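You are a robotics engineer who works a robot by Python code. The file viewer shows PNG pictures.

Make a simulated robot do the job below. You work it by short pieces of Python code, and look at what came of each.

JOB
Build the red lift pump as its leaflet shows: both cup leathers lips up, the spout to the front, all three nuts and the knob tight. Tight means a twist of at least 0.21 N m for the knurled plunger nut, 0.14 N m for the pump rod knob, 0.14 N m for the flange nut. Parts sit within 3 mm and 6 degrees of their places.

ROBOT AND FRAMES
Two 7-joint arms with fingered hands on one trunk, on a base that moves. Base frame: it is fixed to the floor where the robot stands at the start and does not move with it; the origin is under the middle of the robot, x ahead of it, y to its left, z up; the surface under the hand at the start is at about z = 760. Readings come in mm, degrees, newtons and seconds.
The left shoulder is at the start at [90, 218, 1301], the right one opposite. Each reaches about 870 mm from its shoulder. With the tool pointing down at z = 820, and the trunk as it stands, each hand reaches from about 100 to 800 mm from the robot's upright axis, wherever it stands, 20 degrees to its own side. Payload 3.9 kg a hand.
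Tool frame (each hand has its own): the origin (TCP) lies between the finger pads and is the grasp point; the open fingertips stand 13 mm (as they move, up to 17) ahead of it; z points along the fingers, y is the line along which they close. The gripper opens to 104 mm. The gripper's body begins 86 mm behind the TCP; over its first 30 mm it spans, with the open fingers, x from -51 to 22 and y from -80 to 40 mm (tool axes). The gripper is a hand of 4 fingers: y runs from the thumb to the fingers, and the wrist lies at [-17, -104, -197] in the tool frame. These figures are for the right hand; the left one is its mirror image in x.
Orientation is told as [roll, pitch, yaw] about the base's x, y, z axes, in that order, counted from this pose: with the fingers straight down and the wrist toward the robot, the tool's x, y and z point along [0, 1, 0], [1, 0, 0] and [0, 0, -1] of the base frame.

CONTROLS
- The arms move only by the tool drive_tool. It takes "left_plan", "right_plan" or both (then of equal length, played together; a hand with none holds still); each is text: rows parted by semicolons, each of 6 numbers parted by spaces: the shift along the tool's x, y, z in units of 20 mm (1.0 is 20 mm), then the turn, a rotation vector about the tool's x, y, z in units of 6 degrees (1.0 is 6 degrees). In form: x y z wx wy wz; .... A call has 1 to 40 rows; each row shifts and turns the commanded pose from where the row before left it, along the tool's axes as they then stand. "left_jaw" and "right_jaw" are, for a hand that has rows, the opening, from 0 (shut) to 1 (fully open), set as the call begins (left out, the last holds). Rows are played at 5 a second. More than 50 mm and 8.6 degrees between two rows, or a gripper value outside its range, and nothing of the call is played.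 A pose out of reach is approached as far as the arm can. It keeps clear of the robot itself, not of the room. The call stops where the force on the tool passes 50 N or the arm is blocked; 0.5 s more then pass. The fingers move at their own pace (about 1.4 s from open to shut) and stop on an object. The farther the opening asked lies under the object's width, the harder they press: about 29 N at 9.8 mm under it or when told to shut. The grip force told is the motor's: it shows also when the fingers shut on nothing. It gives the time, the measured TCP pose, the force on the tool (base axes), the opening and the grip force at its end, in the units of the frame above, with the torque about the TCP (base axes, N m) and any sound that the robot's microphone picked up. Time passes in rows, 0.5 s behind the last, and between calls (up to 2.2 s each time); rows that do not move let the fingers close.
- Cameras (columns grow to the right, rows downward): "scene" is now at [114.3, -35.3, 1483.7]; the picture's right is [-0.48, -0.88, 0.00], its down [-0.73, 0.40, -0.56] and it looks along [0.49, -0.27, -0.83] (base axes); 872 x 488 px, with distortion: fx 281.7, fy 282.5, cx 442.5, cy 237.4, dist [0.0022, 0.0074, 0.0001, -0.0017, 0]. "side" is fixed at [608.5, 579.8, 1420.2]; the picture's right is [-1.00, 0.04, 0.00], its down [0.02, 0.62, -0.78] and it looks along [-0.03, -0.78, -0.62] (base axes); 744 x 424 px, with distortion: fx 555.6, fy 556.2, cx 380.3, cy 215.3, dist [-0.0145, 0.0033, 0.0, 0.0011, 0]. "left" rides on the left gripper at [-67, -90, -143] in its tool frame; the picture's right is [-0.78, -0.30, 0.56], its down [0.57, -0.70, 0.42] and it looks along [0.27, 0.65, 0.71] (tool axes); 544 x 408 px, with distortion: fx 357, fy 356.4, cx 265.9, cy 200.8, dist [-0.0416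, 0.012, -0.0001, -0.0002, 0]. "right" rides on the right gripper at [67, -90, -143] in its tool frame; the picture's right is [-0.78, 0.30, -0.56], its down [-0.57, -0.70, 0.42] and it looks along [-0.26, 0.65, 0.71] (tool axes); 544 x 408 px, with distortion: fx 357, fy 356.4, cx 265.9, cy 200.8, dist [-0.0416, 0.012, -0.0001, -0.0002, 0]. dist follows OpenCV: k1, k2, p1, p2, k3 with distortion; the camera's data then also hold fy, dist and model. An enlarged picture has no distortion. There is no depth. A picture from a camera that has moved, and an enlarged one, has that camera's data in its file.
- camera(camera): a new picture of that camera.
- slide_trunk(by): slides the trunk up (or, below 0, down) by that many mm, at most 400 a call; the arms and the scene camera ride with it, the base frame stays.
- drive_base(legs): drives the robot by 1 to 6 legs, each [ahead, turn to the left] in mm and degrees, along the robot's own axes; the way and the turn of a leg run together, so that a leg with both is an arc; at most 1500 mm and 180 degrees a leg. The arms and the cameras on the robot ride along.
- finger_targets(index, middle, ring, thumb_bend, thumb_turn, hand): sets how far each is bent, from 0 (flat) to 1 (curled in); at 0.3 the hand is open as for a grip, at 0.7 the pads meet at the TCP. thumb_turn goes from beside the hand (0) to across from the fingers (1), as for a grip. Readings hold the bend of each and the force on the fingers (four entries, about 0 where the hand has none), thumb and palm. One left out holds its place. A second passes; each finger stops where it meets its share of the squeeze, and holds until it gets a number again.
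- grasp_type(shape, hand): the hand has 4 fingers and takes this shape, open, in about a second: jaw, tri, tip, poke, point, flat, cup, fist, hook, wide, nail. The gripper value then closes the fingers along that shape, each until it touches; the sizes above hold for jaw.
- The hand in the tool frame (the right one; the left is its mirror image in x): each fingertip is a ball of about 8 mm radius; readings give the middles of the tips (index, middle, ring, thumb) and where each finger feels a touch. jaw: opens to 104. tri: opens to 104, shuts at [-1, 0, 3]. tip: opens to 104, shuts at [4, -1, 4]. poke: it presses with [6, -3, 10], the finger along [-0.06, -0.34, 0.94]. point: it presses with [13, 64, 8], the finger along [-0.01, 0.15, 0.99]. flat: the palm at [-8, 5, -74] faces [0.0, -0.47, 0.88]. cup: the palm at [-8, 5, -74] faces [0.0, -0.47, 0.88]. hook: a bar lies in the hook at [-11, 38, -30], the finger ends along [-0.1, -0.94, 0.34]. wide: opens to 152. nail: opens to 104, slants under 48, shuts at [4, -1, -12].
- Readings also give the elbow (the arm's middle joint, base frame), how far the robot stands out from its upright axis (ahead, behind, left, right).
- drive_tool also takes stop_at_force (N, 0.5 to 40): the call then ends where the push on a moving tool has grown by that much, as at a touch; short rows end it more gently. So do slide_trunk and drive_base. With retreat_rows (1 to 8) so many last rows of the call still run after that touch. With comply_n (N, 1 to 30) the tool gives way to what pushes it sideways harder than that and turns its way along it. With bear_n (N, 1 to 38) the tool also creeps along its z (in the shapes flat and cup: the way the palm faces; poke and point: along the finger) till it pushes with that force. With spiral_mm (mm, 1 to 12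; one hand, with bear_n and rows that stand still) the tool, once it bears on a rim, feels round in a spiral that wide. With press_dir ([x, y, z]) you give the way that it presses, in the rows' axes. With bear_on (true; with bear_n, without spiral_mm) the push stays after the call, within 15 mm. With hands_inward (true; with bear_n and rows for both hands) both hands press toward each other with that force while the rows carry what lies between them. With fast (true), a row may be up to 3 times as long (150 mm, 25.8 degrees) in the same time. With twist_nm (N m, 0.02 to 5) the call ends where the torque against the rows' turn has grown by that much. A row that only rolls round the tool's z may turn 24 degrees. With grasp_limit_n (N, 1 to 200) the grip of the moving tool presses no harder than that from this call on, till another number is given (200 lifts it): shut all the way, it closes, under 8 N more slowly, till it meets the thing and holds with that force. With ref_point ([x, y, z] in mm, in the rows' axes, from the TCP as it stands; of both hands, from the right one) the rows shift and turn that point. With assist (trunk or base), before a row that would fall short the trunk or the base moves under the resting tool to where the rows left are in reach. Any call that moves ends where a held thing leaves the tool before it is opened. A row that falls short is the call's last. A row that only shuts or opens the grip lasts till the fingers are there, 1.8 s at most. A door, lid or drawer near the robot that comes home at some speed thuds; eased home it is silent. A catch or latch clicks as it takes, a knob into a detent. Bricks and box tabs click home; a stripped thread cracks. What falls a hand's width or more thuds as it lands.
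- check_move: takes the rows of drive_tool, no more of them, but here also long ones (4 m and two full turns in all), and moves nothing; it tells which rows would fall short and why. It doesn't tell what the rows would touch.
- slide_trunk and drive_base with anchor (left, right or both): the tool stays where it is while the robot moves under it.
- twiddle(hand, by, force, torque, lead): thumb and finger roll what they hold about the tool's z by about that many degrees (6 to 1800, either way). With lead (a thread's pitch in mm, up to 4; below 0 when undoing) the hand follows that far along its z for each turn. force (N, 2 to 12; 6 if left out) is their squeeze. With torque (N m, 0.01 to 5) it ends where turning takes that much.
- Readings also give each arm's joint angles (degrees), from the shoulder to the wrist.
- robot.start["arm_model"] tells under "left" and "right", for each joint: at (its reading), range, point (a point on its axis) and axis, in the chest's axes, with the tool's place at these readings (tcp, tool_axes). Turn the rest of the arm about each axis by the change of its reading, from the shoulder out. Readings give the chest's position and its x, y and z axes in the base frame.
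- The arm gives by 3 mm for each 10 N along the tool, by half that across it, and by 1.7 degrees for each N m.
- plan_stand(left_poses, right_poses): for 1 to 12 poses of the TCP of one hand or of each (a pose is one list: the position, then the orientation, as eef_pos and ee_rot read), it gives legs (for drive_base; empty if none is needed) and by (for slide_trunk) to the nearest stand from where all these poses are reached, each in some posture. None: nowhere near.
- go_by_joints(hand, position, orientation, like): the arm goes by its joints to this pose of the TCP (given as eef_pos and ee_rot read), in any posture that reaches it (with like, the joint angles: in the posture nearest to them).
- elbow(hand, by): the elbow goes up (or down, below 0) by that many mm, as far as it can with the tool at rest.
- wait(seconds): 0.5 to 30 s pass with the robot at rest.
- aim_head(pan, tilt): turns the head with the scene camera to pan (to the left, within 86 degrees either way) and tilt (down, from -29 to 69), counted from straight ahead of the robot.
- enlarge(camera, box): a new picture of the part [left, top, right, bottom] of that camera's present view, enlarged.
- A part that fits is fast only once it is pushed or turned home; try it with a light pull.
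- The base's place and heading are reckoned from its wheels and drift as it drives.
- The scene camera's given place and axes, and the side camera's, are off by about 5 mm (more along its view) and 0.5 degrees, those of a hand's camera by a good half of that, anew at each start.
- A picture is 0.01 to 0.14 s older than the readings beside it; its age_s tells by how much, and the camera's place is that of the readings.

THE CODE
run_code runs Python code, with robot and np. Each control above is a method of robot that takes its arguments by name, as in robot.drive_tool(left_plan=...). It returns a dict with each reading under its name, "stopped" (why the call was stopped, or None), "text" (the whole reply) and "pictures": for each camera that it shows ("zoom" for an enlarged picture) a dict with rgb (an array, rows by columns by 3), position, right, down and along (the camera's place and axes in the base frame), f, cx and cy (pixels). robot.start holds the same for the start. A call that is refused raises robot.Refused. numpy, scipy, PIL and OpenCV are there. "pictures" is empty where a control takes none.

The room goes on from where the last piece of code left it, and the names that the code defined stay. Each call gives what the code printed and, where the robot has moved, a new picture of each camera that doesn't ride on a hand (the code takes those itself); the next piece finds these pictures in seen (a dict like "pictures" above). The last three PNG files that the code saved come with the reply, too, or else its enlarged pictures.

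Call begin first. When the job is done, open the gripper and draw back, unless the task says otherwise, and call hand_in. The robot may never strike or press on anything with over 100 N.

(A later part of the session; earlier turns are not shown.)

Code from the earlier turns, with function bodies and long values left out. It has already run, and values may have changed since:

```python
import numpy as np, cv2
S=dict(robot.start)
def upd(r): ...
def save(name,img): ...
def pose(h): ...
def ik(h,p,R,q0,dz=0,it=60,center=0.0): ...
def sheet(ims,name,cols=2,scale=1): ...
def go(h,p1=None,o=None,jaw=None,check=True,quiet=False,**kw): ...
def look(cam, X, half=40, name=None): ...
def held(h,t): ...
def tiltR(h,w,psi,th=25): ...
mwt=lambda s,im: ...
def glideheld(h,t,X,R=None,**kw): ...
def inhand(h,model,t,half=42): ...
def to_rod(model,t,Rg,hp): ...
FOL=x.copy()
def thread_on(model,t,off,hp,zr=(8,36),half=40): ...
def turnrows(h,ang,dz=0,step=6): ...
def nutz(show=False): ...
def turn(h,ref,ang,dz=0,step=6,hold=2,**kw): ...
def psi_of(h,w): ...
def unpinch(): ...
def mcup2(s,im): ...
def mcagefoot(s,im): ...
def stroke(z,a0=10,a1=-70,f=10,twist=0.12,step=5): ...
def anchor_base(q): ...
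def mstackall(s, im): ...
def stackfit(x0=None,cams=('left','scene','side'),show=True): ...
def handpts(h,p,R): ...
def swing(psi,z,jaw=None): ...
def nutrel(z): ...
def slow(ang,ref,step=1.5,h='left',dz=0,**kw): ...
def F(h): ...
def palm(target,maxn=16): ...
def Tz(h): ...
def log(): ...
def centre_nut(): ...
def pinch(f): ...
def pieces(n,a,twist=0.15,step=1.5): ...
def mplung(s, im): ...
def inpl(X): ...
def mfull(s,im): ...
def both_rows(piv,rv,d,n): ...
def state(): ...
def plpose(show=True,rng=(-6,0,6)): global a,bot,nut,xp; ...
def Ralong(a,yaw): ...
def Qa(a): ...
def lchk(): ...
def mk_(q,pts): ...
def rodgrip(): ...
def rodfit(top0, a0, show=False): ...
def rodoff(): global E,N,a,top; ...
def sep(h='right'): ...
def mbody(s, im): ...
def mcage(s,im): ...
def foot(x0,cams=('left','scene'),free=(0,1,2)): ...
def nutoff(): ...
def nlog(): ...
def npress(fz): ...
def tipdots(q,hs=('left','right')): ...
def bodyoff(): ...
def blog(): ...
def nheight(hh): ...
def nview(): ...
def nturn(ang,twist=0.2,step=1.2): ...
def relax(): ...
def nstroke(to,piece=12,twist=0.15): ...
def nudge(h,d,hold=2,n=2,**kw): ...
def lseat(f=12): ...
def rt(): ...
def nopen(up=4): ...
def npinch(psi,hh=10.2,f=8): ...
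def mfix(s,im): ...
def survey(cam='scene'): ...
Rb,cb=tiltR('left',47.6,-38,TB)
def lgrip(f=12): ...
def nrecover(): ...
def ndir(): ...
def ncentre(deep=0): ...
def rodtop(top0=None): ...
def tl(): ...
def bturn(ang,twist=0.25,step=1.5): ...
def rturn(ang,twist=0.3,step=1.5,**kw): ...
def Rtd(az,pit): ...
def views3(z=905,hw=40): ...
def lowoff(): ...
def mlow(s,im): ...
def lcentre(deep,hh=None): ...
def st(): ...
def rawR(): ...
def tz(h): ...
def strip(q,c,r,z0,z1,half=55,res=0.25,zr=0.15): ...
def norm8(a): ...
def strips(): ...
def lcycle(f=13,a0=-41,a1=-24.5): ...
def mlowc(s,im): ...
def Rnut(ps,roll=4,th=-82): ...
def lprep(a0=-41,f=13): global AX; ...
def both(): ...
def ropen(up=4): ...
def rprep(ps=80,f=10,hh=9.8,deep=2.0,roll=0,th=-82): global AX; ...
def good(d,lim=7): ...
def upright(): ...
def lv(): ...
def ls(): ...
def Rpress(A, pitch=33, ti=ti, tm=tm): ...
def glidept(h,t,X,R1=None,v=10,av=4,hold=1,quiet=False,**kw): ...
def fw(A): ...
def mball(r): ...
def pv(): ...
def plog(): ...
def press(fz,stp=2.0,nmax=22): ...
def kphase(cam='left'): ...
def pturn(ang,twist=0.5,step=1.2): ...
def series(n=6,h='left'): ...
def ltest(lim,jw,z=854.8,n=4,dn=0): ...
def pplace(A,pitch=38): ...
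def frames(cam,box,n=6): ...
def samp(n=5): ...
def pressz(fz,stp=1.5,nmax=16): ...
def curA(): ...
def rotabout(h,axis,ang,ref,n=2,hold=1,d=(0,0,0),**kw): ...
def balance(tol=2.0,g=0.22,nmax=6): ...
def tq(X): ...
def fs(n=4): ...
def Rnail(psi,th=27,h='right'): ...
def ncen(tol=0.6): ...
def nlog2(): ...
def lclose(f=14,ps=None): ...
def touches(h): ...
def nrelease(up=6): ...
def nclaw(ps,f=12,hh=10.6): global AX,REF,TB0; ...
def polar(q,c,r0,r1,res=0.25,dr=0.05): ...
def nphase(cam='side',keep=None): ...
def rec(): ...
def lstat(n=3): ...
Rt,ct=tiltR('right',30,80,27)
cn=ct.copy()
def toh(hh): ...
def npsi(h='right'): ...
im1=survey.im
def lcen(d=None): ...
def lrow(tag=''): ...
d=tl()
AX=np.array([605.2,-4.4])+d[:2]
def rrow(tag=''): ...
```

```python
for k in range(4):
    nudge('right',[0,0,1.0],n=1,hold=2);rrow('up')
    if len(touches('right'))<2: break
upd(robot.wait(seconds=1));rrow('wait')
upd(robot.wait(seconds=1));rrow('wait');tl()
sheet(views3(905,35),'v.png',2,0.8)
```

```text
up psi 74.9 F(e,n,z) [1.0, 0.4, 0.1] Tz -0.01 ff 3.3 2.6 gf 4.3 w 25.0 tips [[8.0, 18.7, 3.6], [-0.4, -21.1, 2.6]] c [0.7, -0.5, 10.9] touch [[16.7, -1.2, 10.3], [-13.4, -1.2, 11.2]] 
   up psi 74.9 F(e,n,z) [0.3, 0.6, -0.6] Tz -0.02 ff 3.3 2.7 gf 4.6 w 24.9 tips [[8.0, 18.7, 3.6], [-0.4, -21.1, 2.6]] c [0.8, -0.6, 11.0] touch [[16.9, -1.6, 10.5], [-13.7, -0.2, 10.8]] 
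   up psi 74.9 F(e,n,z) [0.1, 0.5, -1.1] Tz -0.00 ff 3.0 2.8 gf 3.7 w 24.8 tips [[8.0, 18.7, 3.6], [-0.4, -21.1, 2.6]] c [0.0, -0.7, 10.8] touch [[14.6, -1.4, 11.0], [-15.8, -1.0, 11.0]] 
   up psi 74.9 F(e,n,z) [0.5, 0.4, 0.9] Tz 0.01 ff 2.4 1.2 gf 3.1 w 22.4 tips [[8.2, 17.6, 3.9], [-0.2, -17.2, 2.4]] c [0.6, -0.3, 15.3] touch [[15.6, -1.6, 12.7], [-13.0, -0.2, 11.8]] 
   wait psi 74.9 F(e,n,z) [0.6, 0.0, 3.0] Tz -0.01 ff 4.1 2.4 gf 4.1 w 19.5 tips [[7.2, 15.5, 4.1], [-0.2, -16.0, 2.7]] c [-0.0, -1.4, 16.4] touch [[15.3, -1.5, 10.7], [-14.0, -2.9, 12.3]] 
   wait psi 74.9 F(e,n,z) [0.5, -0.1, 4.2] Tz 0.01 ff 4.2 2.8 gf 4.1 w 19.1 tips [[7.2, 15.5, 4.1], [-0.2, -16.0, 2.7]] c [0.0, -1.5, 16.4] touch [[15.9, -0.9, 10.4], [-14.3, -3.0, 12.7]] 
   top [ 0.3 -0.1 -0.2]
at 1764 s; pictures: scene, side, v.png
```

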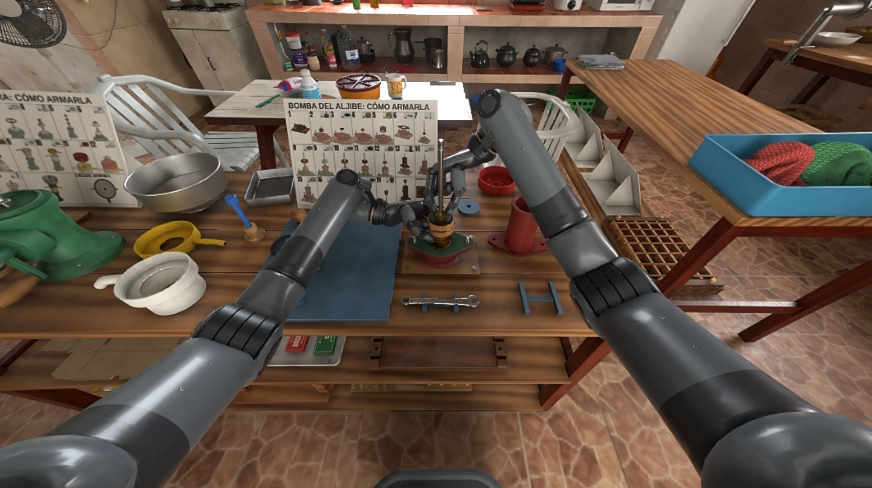

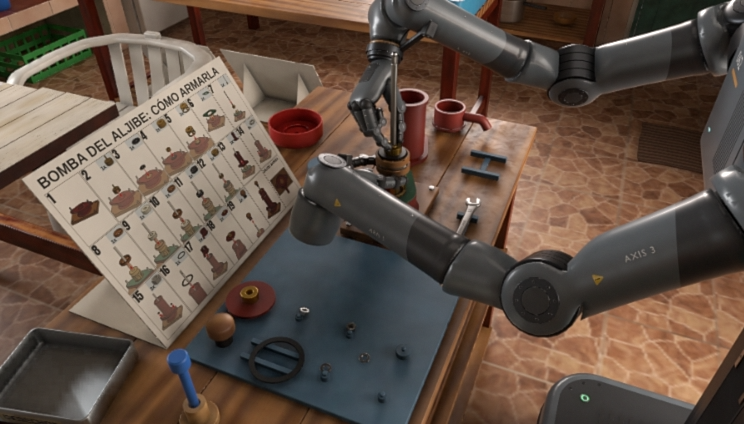

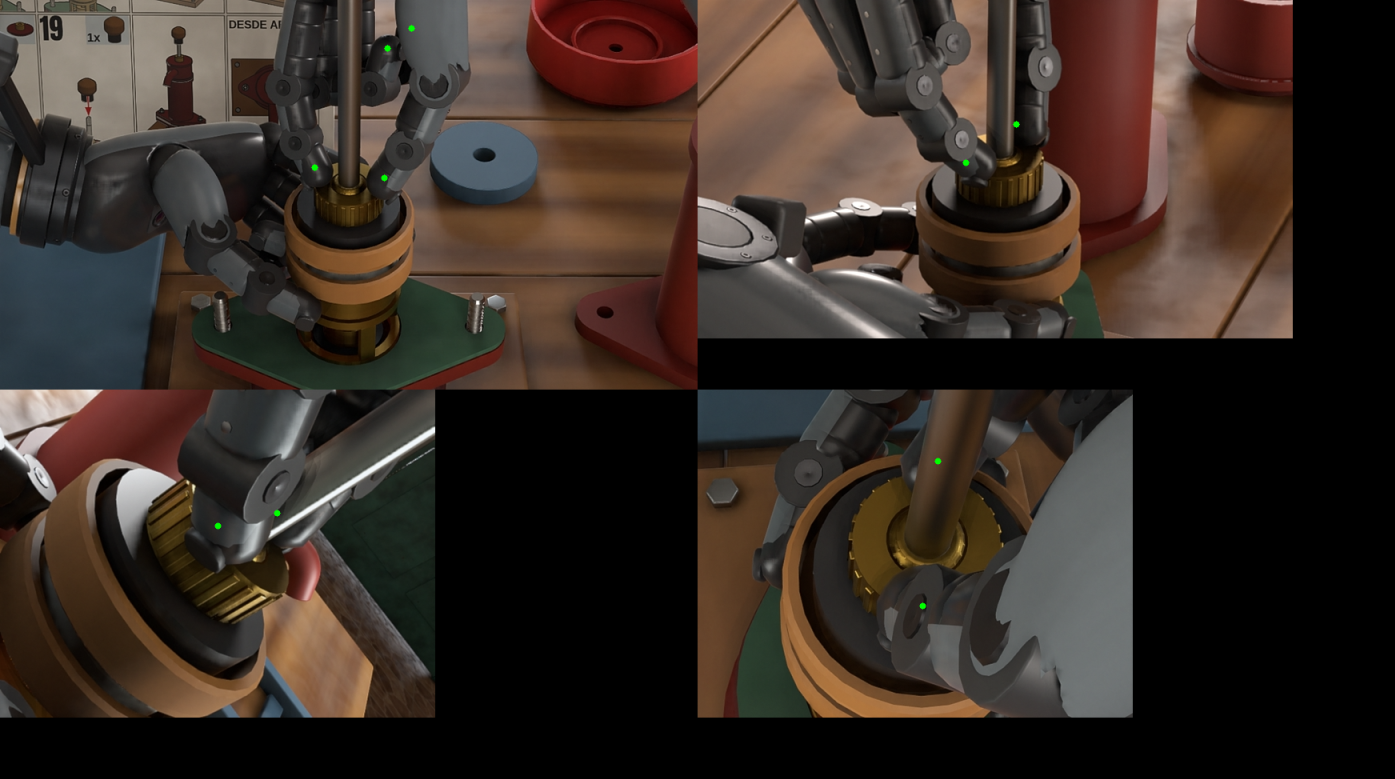

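```python
go('right',jaw=0.3,check=False,quiet=True,hold=2)
Rr,cr=tiltR('right',10,75,27)
p,R=pose('right');glidept('right',cr,np.r_[held('right',cn)[:2]+[0,0.3],FOL[2]+30],Rr,v=4,av=3,stop_at_force=4,quiet=True)
go('right',jaw=0.0,check=False,quiet=True,hold=4,grasp_limit_n=2.5);rrow('shut');tl()
for k in range(4):
    nudge('right',[0,0,3.0],n=3,hold=0);rrow('up')
upd(robot.wait(seconds=1));rrow('wait')
upd(robot.wait(seconds=2));rrow('wait');tl()
sheet(views3(905,45),'v.png',2,0.8)
```

```text
shut psi 66.2 F(e,n,z) [0.4, 0.0, -0.0] Tz -0.05 ff 1.9 1.5 gf 2.1 w 8.1 tips [[8.0, 10.1, 4.2], [0.0, -12.7, 3.1]] c [1.7, -0.4, 28.3] touch [[7.0, 0.4, 27.3], [-3.5, -2.2, 28.2]] 
   top [ 0.4 -0.2 -0.1]
   up psi 66.2 F(e,n,z) [1.4, 0.5, -1.1] Tz -0.03 ff 2.1 0.9 gf 2.2 w 8.2 tips [[8.0, 10.1, 4.2], [-0.1, -11.6, 3.3]] c [0.4, 0.3, 30.1] touch [[4.9, 0.7, 30.2], [-5.0, -1.1, 30.0]] 
   up psi 66.2 F(e,n,z) [1.3, 0.1, -1.0] Tz 0.01 ff 1.8 1.3 gf 2.2 w 8.5 tips [[8.0, 10.1, 4.2], [-0.3, -12.3, 2.2]] c [0.9, -0.4, 33.2] touch [[6.0, 0.5, 33.5], [-3.5, -0.6, 33.9]] 
   up psi 66.2 F(e,n,z) [1.3, 1.8, -1.4] Tz 0.01 ff 1.9 1.3 gf 2.4 w 8.1 tips [[8.0, 10.1, 4.2], [-0.3, -12.3, 2.2]] c [2.2, -0.2, 35.4] touch [[6.6, 0.1, 34.3], [-3.0, -1.0, 36.4]] 
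   up psi 66.2 F(e,n,z) [0.4, 0.0, -1.6] Tz -0.01 ff 2.0 2.1 gf 2.6 w 8.3 tips [[8.0, 10.1, 4.2], [0.3, -12.0, 3.2]] c [0.1, -0.5, 37.8] touch [[4.7, -0.3, 37.4], [-4.7, -1.1, 38.6]] 
   wait psi 66.2 F(e,n,z) [0.3, -0.0, -1.5] Tz 0.01 ff 2.0 1.9 gf 2.5 w 8.4 tips [[8.0, 10.1, 4.2], [0.0, -10.8, 1.6]] c [-0.0, -0.4, 38.2] touch [[5.0, 0.2, 37.9], [-4.8, -1.1, 39.1]] 
   wait psi 66.2 F(e,n,z) [0.0, -0.0, -1.9] Tz -0.04 ff 1.9 2.0 gf 2.1 w 8.4 tips [[8.0, 10.1, 4.2], [0.0, -10.8, 1.6]] c [0.0, -0.3, 38.3] touch [[4.8, -0.8, 37.9], [-4.3, -0.4, 38.9]] 
   top [ 0.2 -0.4 -0.1]
at 1776 s; pictures: scene, side, v.png
```

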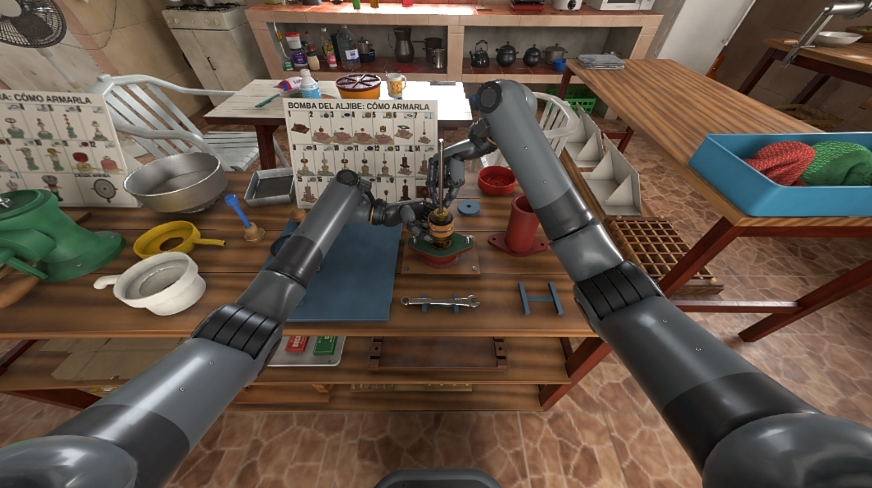

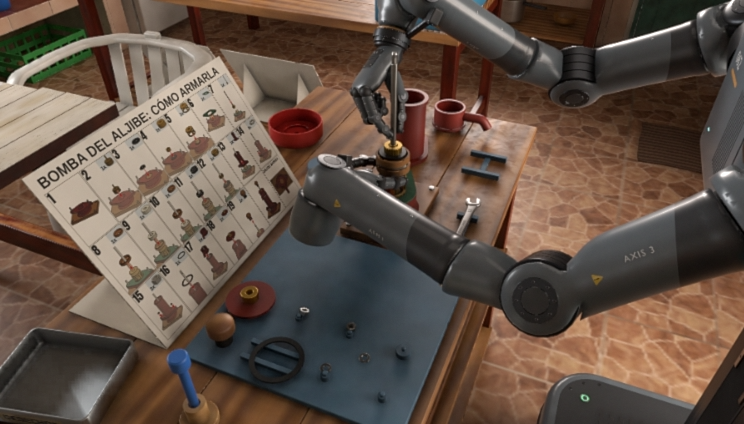

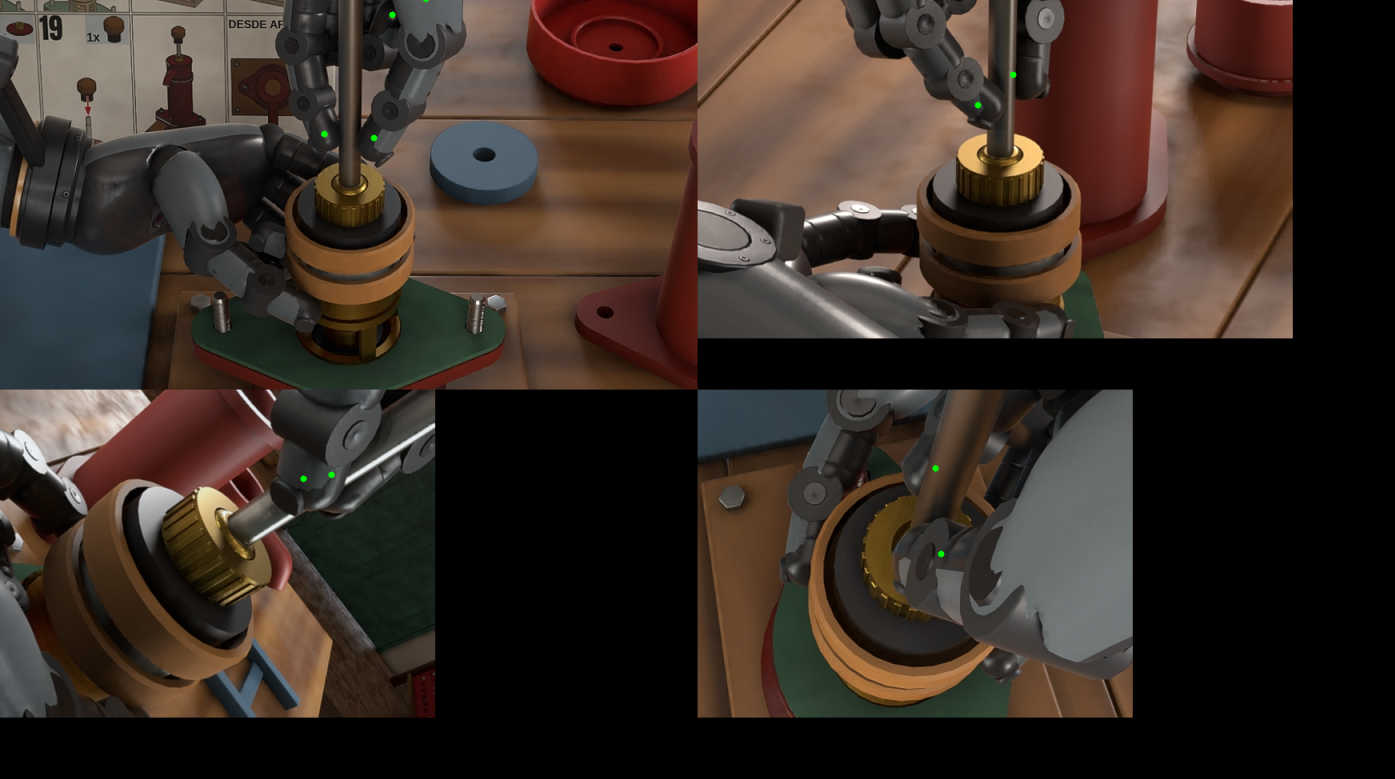

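```python
go('right',jaw=0.38,check=False,quiet=True,hold=2)
q0=S['right_joint angles'];print(q0)
for th in(60,70,80):
    for ps in(45,30,15,0,-15,-30):
        R,c=tiltR('right',30,ps,th);p=np.r_[AX,907.5]-R@c
        o=ik('right',p,R,q0)
        print(th,ps,o if not isinstance(o,tuple) else [np.round(x,0).tolist() if x is not None else None for x in o],'wrist',(p+R@[-17,-104,-197]).round(),'cam',(p+R@[67,-90,-143]).round())
save('r.png',look('scene',np.r_[AX,900],150)['rgb'])
```

```text
[55.3, 15.6, -16.4, 78.3, 65.5, -98.0, -0.3]
60 45 [[44.0, 11.0, -3.0, 74.0, 73.0, -92.0, 18.0], 0.0, 23.0, [[71.0, -154.0, 1114.0], [85.0, -222.0, 1119.0], [145.0, -232.0, 1057.0], [307.0, -245.0, 933.0], [416.0, -226.0, 955.0], [648.0, -202.0, 1010.0], [648.0, -154.0, 982.0]]] wrist [ 649. -202. 1010.] cam [ 610. -118. 1050.]
60 30 [[34.0, 10.0, -4.0, 91.0, 63.0, -84.0, 31.0], 0.0, 31.0, [[71.0, -154.0, 1114.0], [82.0, -223.0, 1117.0], [130.0, -233.0, 1045.0], [266.0, -250.0, 893.0], [372.0, -228.0, 926.0], [595.0, -206.0, 1010.0], [607.0, -160.0, 982.0]]] wrist [ 596. -206. 1010.] cam [ 581. -115. 1050.]
60 15 [[25.0, 8.0, -7.0, 103.0, 50.0, -76.0, 45.0], 0.0, 31.0, [[71.0, -154.0, 1114.0], [79.0, -223.0, 1116.0], [116.0, -233.0, 1037.0], [227.0, -247.0, 866.0], [329.0, -219.0, 905.0], [543.0, -196.0, 1010.0], [567.0, -155.0, 982.0]]] wrist [ 544. -197. 1010.] cam [ 553. -105. 1050.]
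60 0 [[18.0, 4.0, -13.0, 111.0, 31.0, -71.0, 59.0], 0.0, 27.0, [[71.0, -154.0, 1114.0], [77.0, -224.0, 1115.0], [103.0, -229.0, 1032.0], [191.0, -231.0, 847.0], [290.0, -196.0, 889.0], [496.0, -174.0, 1010.0], [529.0, -140.0, 982.0]]] wrist [ 496. -174. 1010.] cam [ 528.  -88. 1050.]
60 -15 [[12.0, -1.0, -19.0, 115.0, 9.0, -67.0, 73.0], 0.0, 22.0, [[71.0, -154.0, 1114.0], [75.0, -224.0, 1114.0], [92.0, -221.0, 1029.0], [160.0, -204.0, 837.0], [257.0, -162.0, 877.0], [456.0, -140.0, 1010.0], [496.0, -116.0, 982.0]]] wrist [ 456. -140. 1010.] cam [ 509.  -65. 1050.]
60 -30 [[8.0, -9.0, -24.0, 114.0, -14.0, -65.0, 87.0], 0.0, 14.0, [[71.0, -154.0, 1114.0], [73.0, -224.0, 1114.0], [84.0, -211.0, 1029.0], [134.0, -166.0, 836.0], [230.0, -119.0, 872.0], [426.0, -96.0, 1010.0], [471.0, -84.0, 982.0]]] wrist [ 426.  -97. 1010.] cam [ 497.  -38. 1050.]
70 45 [[45.0, 10.0, 0.0, 68.0, 79.0, -93.0, 18.0], 0.0, 22.0, [[71.0, -154.0, 1114.0], [85.0, -222.0, 1119.0], [146.0, -229.0, 1058.0], [310.0, -240.0, 936.0], [421.0, -228.0, 948.0], [659.0, -212.0, 978.0], [655.0, -162.0, 957.0]]] wrist [ 659. -213.  978.] cam [ 627. -135. 1033.]
70 30 [[33.0, 8.0, 0.0, 87.0, 70.0, -84.0, 30.0], 0.0, 31.0, [[71.0, -154.0, 1114.0], [82.0, -223.0, 1117.0], [129.0, -230.0, 1044.0], [263.0, -242.0, 890.0], [372.0, -228.0, 916.0], [603.0, -219.0, 978.0], [613.0, -169.0, 957.0]]] wrist [ 604. -219.  978.] cam [ 593. -136. 1033.]
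70 15 [[23.0, 5.0, -3.0, 101.0, 57.0, -74.0, 43.0], 0.0, 28.0, [[71.0, -154.0, 1114.0], [79.0, -223.0, 1115.0], [112.0, -229.0, 1035.0], [217.0, -236.0, 860.0], [323.0, -218.0, 893.0], [547.0, -211.0, 978.0], [570.0, -166.0, 957.0]]] wrist [ 548. -212.  978.] cam [ 559. -128. 1033.]
70 0 [[15.0, 1.0, -8.0, 110.0, 38.0, -66.0, 55.0], 0.0, 24.0, [[71.0, -154.0, 1114.0], [76.0, -224.0, 1114.0], [97.0, -224.0, 1030.0], [174.0, -217.0, 841.0], [278.0, -193.0, 877.0], [496.0, -189.0, 978.0], [529.0, -151.0, 957.0]]] wrist [ 496. -190.  978.] cam [ 528. -112. 1033.]
70 -15 [[7.0, -6.0, -15.0, 115.0, 15.0, -59.0, 68.0], 0.0, 17.0, [[71.0, -154.0, 1114.0], [73.0, -224.0, 1114.0], [84.0, -214.0, 1028.0], [136.0, -183.0, 833.0], [239.0, -153.0, 868.0], [452.0, -154.0, 978.0], [494.0, -126.0, 957.0]]] wrist [ 452. -155.  978.] cam [ 503.  -88. 1033.]
70 -30 [[1.0, -16.0, -21.0, 114.0, -11.0, -53.0, 81.0], 0.0, 7.0, [[71.0, -154.0, 1114.0], [71.0, -224.0, 1114.0], [72.0, -200.0, 1030.0], [101.0, -132.0, 839.0], [205.0, -98.0, 869.0], [418.0, -109.0, 978.0], [466.0, -93.0, 957.0]]] wrist [ 418. -110.  978.] cam [ 485.  -59. 1033.]
80 45 [[46.0, 9.0, 4.0, 60.0, 84.0, -94.0, 18.0], 0.0, 21.0, [[71.0, -154.0, 1114.0], [86.0, -222.0, 1120.0], [148.0, -228.0, 1059.0], [313.0, -236.0, 939.0], [426.0, -228.0, 940.0], [666.0, -219.0, 945.0], [660.0, -166.0, 930.0]]] wrist [ 666. -219.  944.] cam [ 642. -149. 1012.]
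80 30 [[33.0, 5.0, 4.0, 82.0, 76.0, -84.0, 30.0], 0.0, 28.0, [[71.0, -154.0, 1114.0], [82.0, -223.0, 1117.0], [128.0, -227.0, 1043.0], [260.0, -234.0, 887.0], [371.0, -227.0, 904.0], [608.0, -227.0, 945.0], [616.0, -175.0, 930.0]]] wrist [ 608. -228.  944.] cam [ 603. -154. 1012.]
80 15 [[22.0, 2.0, 1.0, 98.0, 64.0, -73.0, 40.0], 0.0, 25.0, [[71.0, -154.0, 1114.0], [78.0, -224.0, 1115.0], [109.0, -225.0, 1034.0], [209.0, -224.0, 855.0], [319.0, -214.0, 881.0], [550.0, -220.0, 945.0], [571.0, -172.0, 930.0]]] wrist [ 550. -221.  944.] cam [ 564. -148. 1012.]
80 0 [[12.0, -3.0, -4.0, 109.0, 47.0, -62.0, 51.0], 0.0, 20.0, [[71.0, -154.0, 1114.0], [75.0, -224.0, 1114.0], [92.0, -218.0, 1029.0], [161.0, -202.0, 837.0], [269.0, -187.0, 867.0], [496.0, -199.0, 944.0], [529.0, -157.0, 930.0]]] wrist [ 496. -199.  944.] cam [ 528. -132. 1012.]
80 -15 [[4.0, -11.0, -11.0, 114.0, 24.0, -53.0, 62.0], 0.0, 12.0, [[71.0, -154.0, 1114.0], [72.0, -224.0, 1114.0], [77.0, -208.0, 1029.0], [118.0, -164.0, 833.0], [225.0, -144.0, 861.0], [449.0, -164.0, 944.0], [492.0, -132.0, 930.0]]] wrist [ 449. -164.  944.] cam [ 498. -108. 1012.]
80 -30 [[-5.0, -23.0, -18.0, 114.0, -2.0, -43.0, 71.0], 0.0, 0.0, [[71.0, -154.0, 1114.0], [69.0, -224.0, 1114.0], [63.0, -190.0, 1034.0], [79.0, -103.0, 850.0], [188.0, -81.0, 870.0], [413.0, -118.0, 944.0], [463.0, -98.0, 930.0]]] wrist [ 413. -118.  944.] cam [ 475.  -77. 1012.]
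at 1778 s; pictures: scene, side, r.png
```

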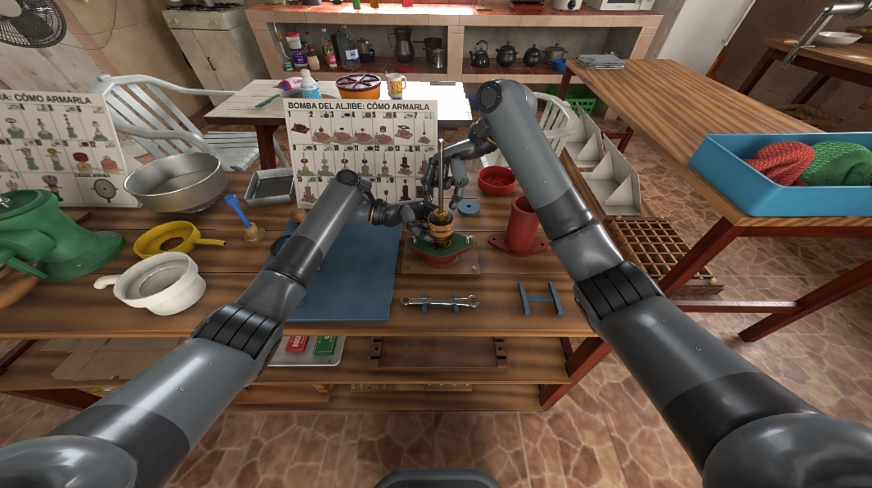

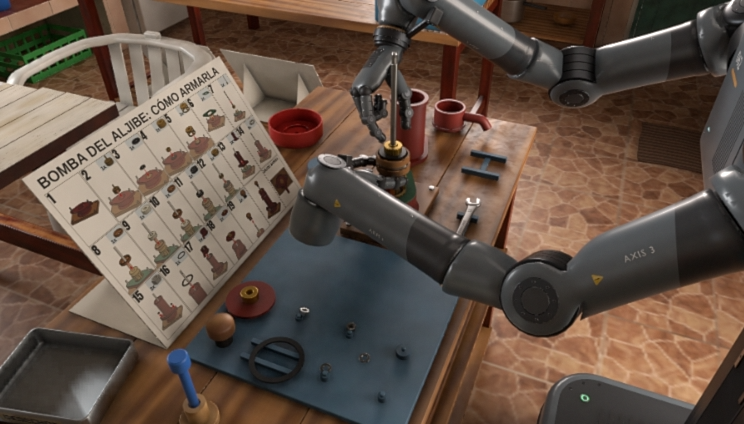

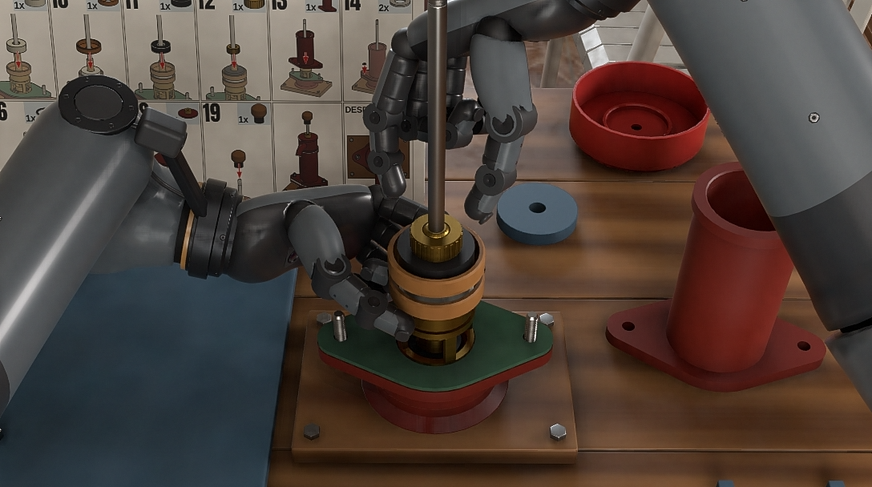

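```python
cn=ct.copy()
for ps,th in((48,43),(28,59),(8,75)):
    glidept('right',cn,np.r_[AX,FOL[2]+36],tiltR('right',30,ps,th)[0],v=5,av=4,stop_at_force=5)
    if S['stopped']: break
print(S['right_elbow']);tl()
d,n,q=nutoff();print(d,n,q['x'][:3])
sheet(views3(905,60),'v.png',2,0.8)
```

```text
at [605.2  -3.1 935.5] F [ 0.1  0.1 -0.6] [46.9, 13.8, -9.0, 83.0, 65.8, -93.5, 16.7] 
  at [605.7  -5.1 934. ] F [-0.1  0.6  0.4] [34.4, 12.4, -5.6, 94.8, 63.8, -83.3, 37.0] 
  at [605.1  -4.6 937.3] F [ 0.1 -0.2 -0.1] [20.1, 11.8, -8.8, 107.5, 57.8, -64.0, 55.4] 
[75.8, -328.0, 856.6]
   top [ 0.3 -0.5 -0.1]
[-0.31 -1.11] 26 [605.83  -5.63 912.54]
at 1785 s; pictures: scene, side, v.png
```

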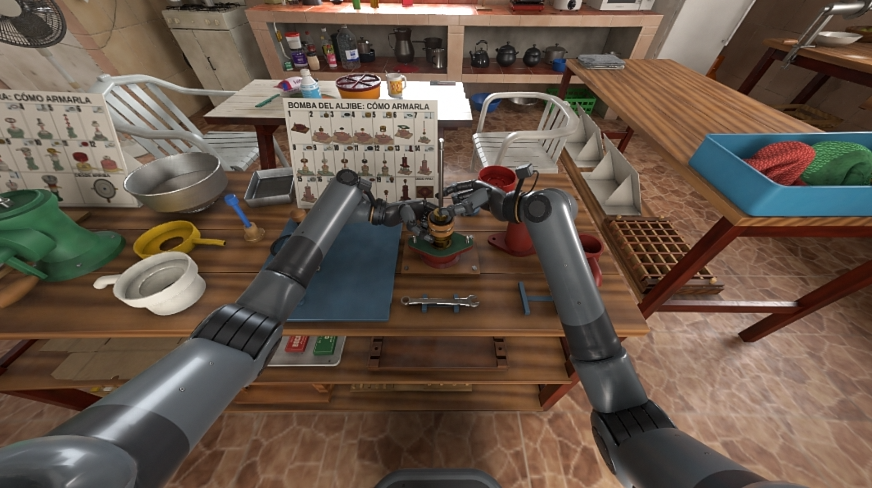

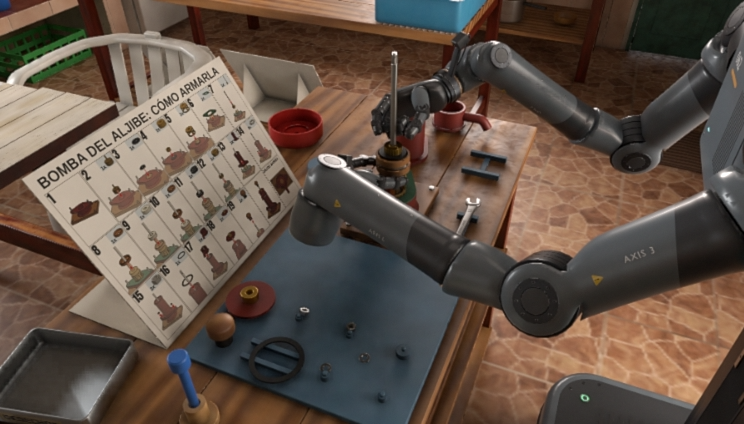

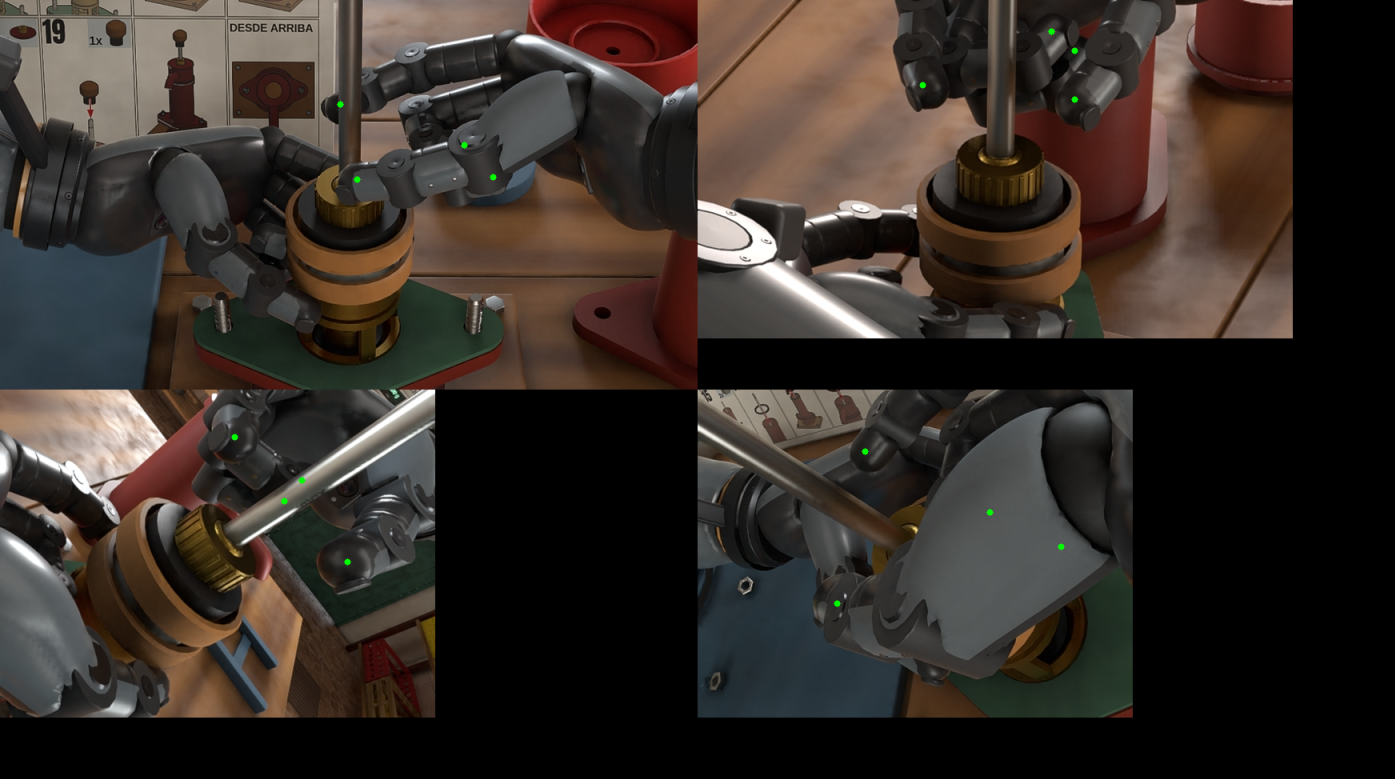

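```python
d=tl();lcen(d)
go('left',jaw=0.2,check=False,grasp_limit_n=22,hold=3,quiet=True);lrow('L')
d=tl();AX=np.array([605.2,-4.4])+d[:2]*0.6+0.4*np.array([0.4,-0.3])
def rto(nb,hh,ps=None,th=75):
    ps=npsi() if ps is None else ps
    X=np.r_[AX+fw(ps+90)[:2]*nb,FOL[2]+hh]
    glidept('right',cn,X+[0,0,3],tiltR('right',30,ps,th)[0],v=4,av=3,stop_at_force=4,quiet=True)
    for k in range(4):
        e=X-held('right',cn)
        if np.linalg.norm(e)<0.7: break
        f=nudge('right',e*0.8,n=2,hold=1)
        if f[2]>1.8: break
rto(2.0,8.8,8);rrow('open')
go('right',jaw=0.14,check=False,quiet=True,hold=3,grasp_limit_n=4);rrow('4N');lrow('L')
tl()
sheet(views3(905,35),'v.png',2,0.9)
```

```text
top [ 0.3 -0.5 -0.1]
   L z 854.5 F [ 0.1 -0.2  0.4] ff 20.7 20.3 gf 22.0 w 39.5 sep 57.4 [[18.0, -17.0, 8.0], [-18.9, 13.4, 8.8]]
   top [-0.  -0.1 -0.1]
   open psi 7.9 F(e,n,z) [-0.2, -1.1, 1.9] Tz 0.01 ff 0.0 0.1 gf 0.0 w 39.7 tips [[9.4, 27.5, 4.7], [-0.1, -27.8, 3.4]] c [1.4, 2.8, 8.2] touch [] 
   4N psi 7.9 F(e,n,z) [0.4, 0.2, 1.2] Tz -0.07 ff 0.0 0.1 gf 3.4 w 23.7 tips [[7.6, 15.3, 3.2], [-0.7, -19.3, 3.4]] c [1.9, 3.5, 8.1] touch [] 
   L z 854.2 F [ 0.3  0.1 -0.2] ff 18.3 16.5 gf 22.1 w 39.6 sep 57.5 [[16.8, -16.7, 8.9], [-19.4, 13.7, 7.9]]
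   top [-0.4 -0.3 -0.1]
at 1794 s; pictures: scene, side, v.png
```

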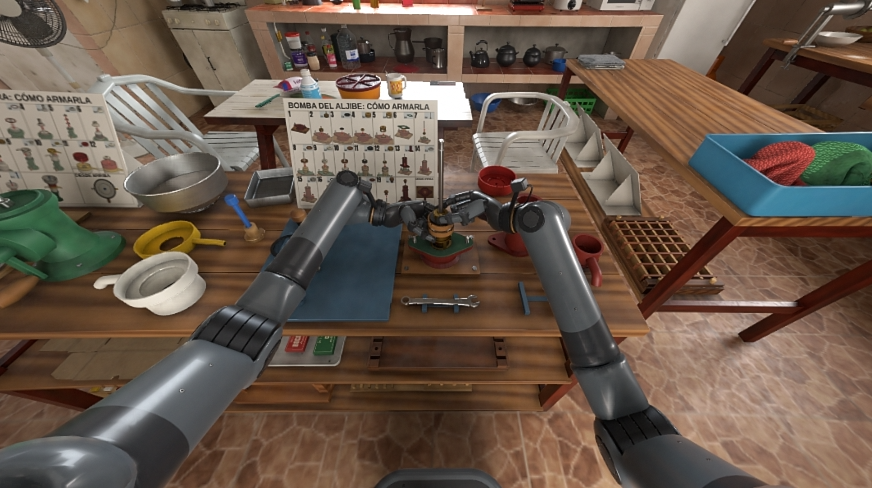

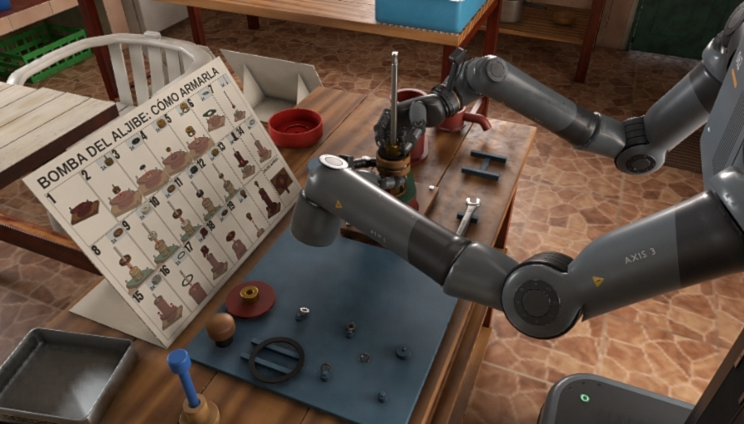

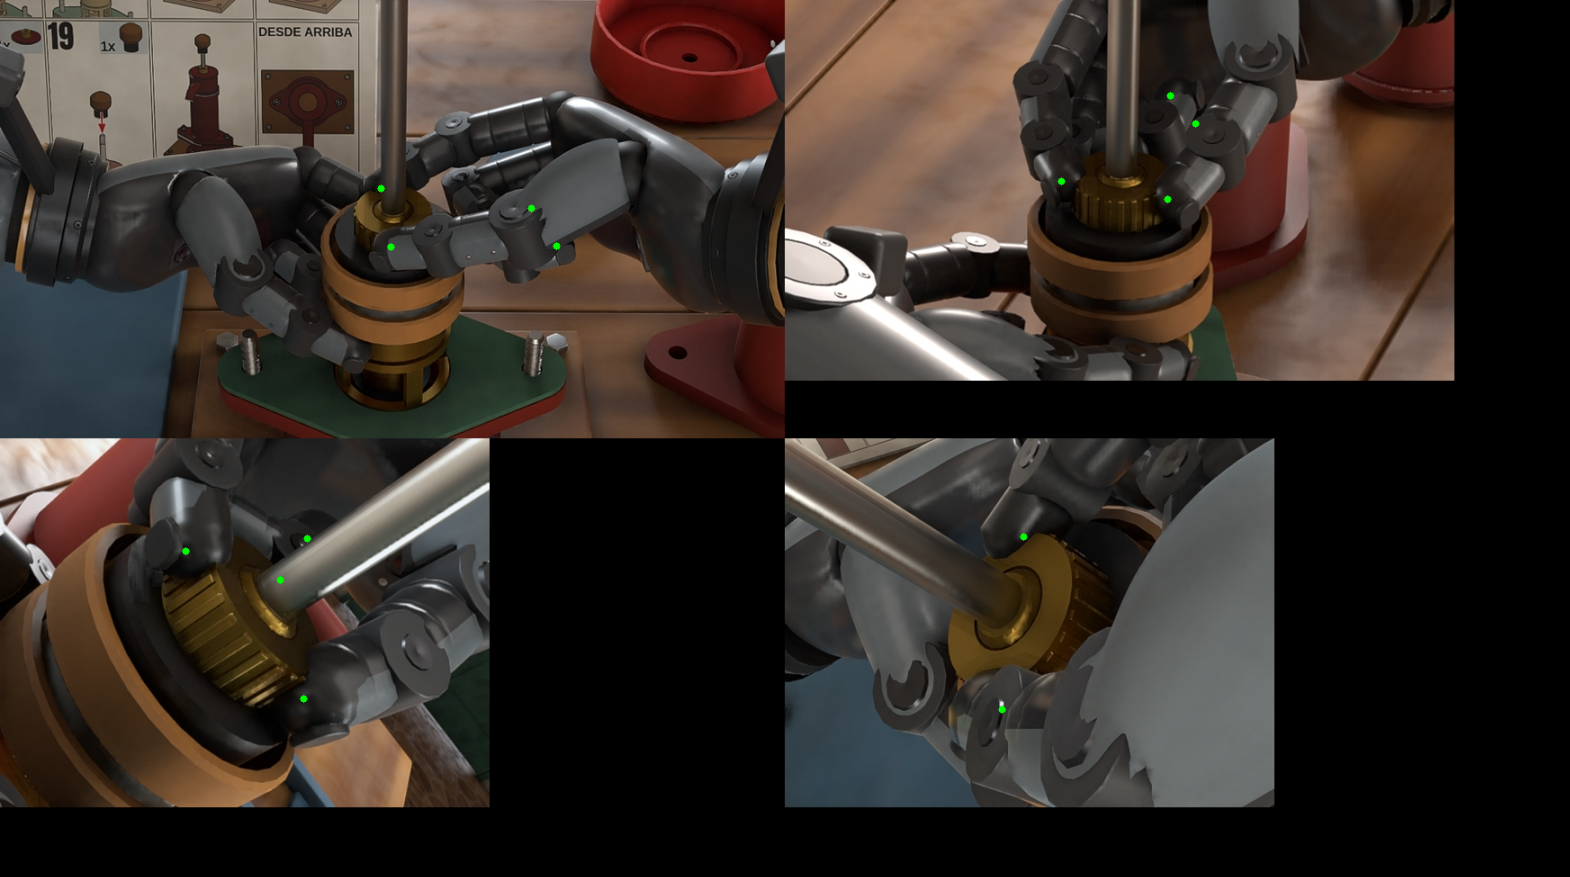

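```python
for k in range(2): upd(robot.wait(seconds=0.5));rrow('wait')
nudge('right',[0,0,1.0],n=1,hold=1);rrow('up')
for k in range(2): upd(robot.wait(seconds=0.5));rrow('wait')
lrow('L');print(S['text'])
sheet(views3(907,22),'v.png',2,0.9)
```

```text
wait psi 7.9 F(e,n,z) [-0.0, 0.9, 1.7] Tz 0.02 ff 1.2 1.3 gf 3.9 w 24.0 tips [[7.6, 15.3, 3.2], [-0.7, -19.3, 3.4]] c [1.8, 3.4, 8.2] touch [[15.9, 3.0, 8.1], [-14.1, 2.5, 6.8]] 
   wait psi 7.9 F(e,n,z) [0.5, 1.1, 2.1] Tz 0.03 ff 0.7 1.3 gf 4.1 w 23.8 tips [[7.6, 18.1, 3.7], [-0.7, -19.3, 3.4]] c [1.7, 3.4, 8.1] touch [[15.7, 2.4, 7.9], [-14.5, 1.1, 7.3]] 
   up psi 7.9 F(e,n,z) [0.6, 1.3, 0.8] Tz -0.02 ff 1.8 2.0 gf 3.7 w 23.8 tips [[8.1, 16.0, 2.9], [-0.7, -19.3, 3.4]] c [1.5, 3.0, 8.8] touch [[14.7, 1.6, 8.8], [-13.8, 1.5, 7.8]] 
   wait psi 7.9 F(e,n,z) [0.3, 0.6, 1.5] Tz 0.04 ff 1.7 2.5 gf 4.5 w 23.7 tips [[8.1, 16.0, 2.9], [-0.7, -19.3, 3.4]] c [1.5, 2.9, 8.8] touch [[14.8, 1.9, 8.2], [-14.8, 0.3, 8.3]] 
   wait psi 7.9 F(e,n,z) [-0.2, 1.2, 1.1] Tz -0.02 ff 1.9 2.2 gf 4.5 w 23.7 tips [[8.1, 16.0, 2.9], [-0.7, -19.3, 3.4]] c [1.5, 2.9, 8.8] touch [[15.1, 1.4, 8.7], [-14.7, 1.8, 8.4]] 
   L z 854.2 F [ 0.2 -1.1 -0. ] ff 21.1 20.3 gf 22.3 w 37.4 sep 57.5 [[17.6, -16.2, 8.5], [-19.3, 14.3, 7.9]]
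clock: 1796.7
left_eef_pos: [554.0, -249.4, 850.4]
left_ee_rot: [-76.7, 8.9, -60.7]
left_contact_force: [0.8, -0.6, -0.3]
left_mean force: [-0.31, -1.12, -0.01]
left_torque: [0.0, -0.05, -0.01]
left_gripper_width: 37.4
left_finger_force: 22.3
left_shape: tip
left_bend: [0.55, 1.0, 1.0, 0.58, 1.0]
left_finger forces: [21.1, 0.0, 0.1, 0.1, 20.3, 0.0]
left_fingertips: [[-9.1, 26.9, 4.7], [11.5, -1.2, -57.0], [29.9, -4.0, -64.4], [1.2, -29.7, 3.5]]
left_touch: [[-8.2, 22.5, 3.7], -, -, [0.1, -24.7, 3.2]]
left_joint angles: [42.4, 18.1, -14.9, 61.2, 99.4, -77.8, 11.3]
left_elbow: [386.0, 128.0, 931.8]
right_eef_pos: [551.7, -252.4, 904.9]
right_ee_rot: [74.3, 11.7, -20.4]
right_contact_force: [0.0, 1.2, -0.5]
right_mean force: [0.17, 1.16, 1.06]
right_torque: [-0.03, 0.02, -0.02]
right_gripper_width: 23.7
right_finger_force: 4.5
right_shape: tip
right_bend: [0.64, 0.98, 1.0, 0.61, 1.0]
right_finger forces: [1.9, 0.0, 0.1, 0.0, 2.2, 0.1]
right_fingertips: [[8.1, 16.0, 2.9], [-10.6, -3.1, -55.3], [-29.6, -6.1, -61.2], [-0.7, -19.3, 3.4]]
right_touch: [[6.9, 12.8, 2.4], -, -, [0.3, -16.3, 2.4]]
right_joint angles: [18.5, 12.5, -10.5, 105.3, 58.8, -60.6, 53.0]
right_elbow: [65.5, -328.2, 855.5]
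trunk travel left (down, up): [-566.0, 374.0]
robot x, y, heading: [0.1, 2.2, -24.0]
stands out: [696.0, 242.0, 347.0, 336.0]
chest position: [1.0, -0.6, 1112.8]
chest axes: [[0.9139, -0.4059, -0.0002], [0.4059, 0.9139, -0.0001], [0.0002, 0.0, 1.0]]
head pan, tilt: [-0.1, 46.1]
stops so far: 3, the hardest at 91 N
at 1797 s; pictures: scene, side, v.png
```

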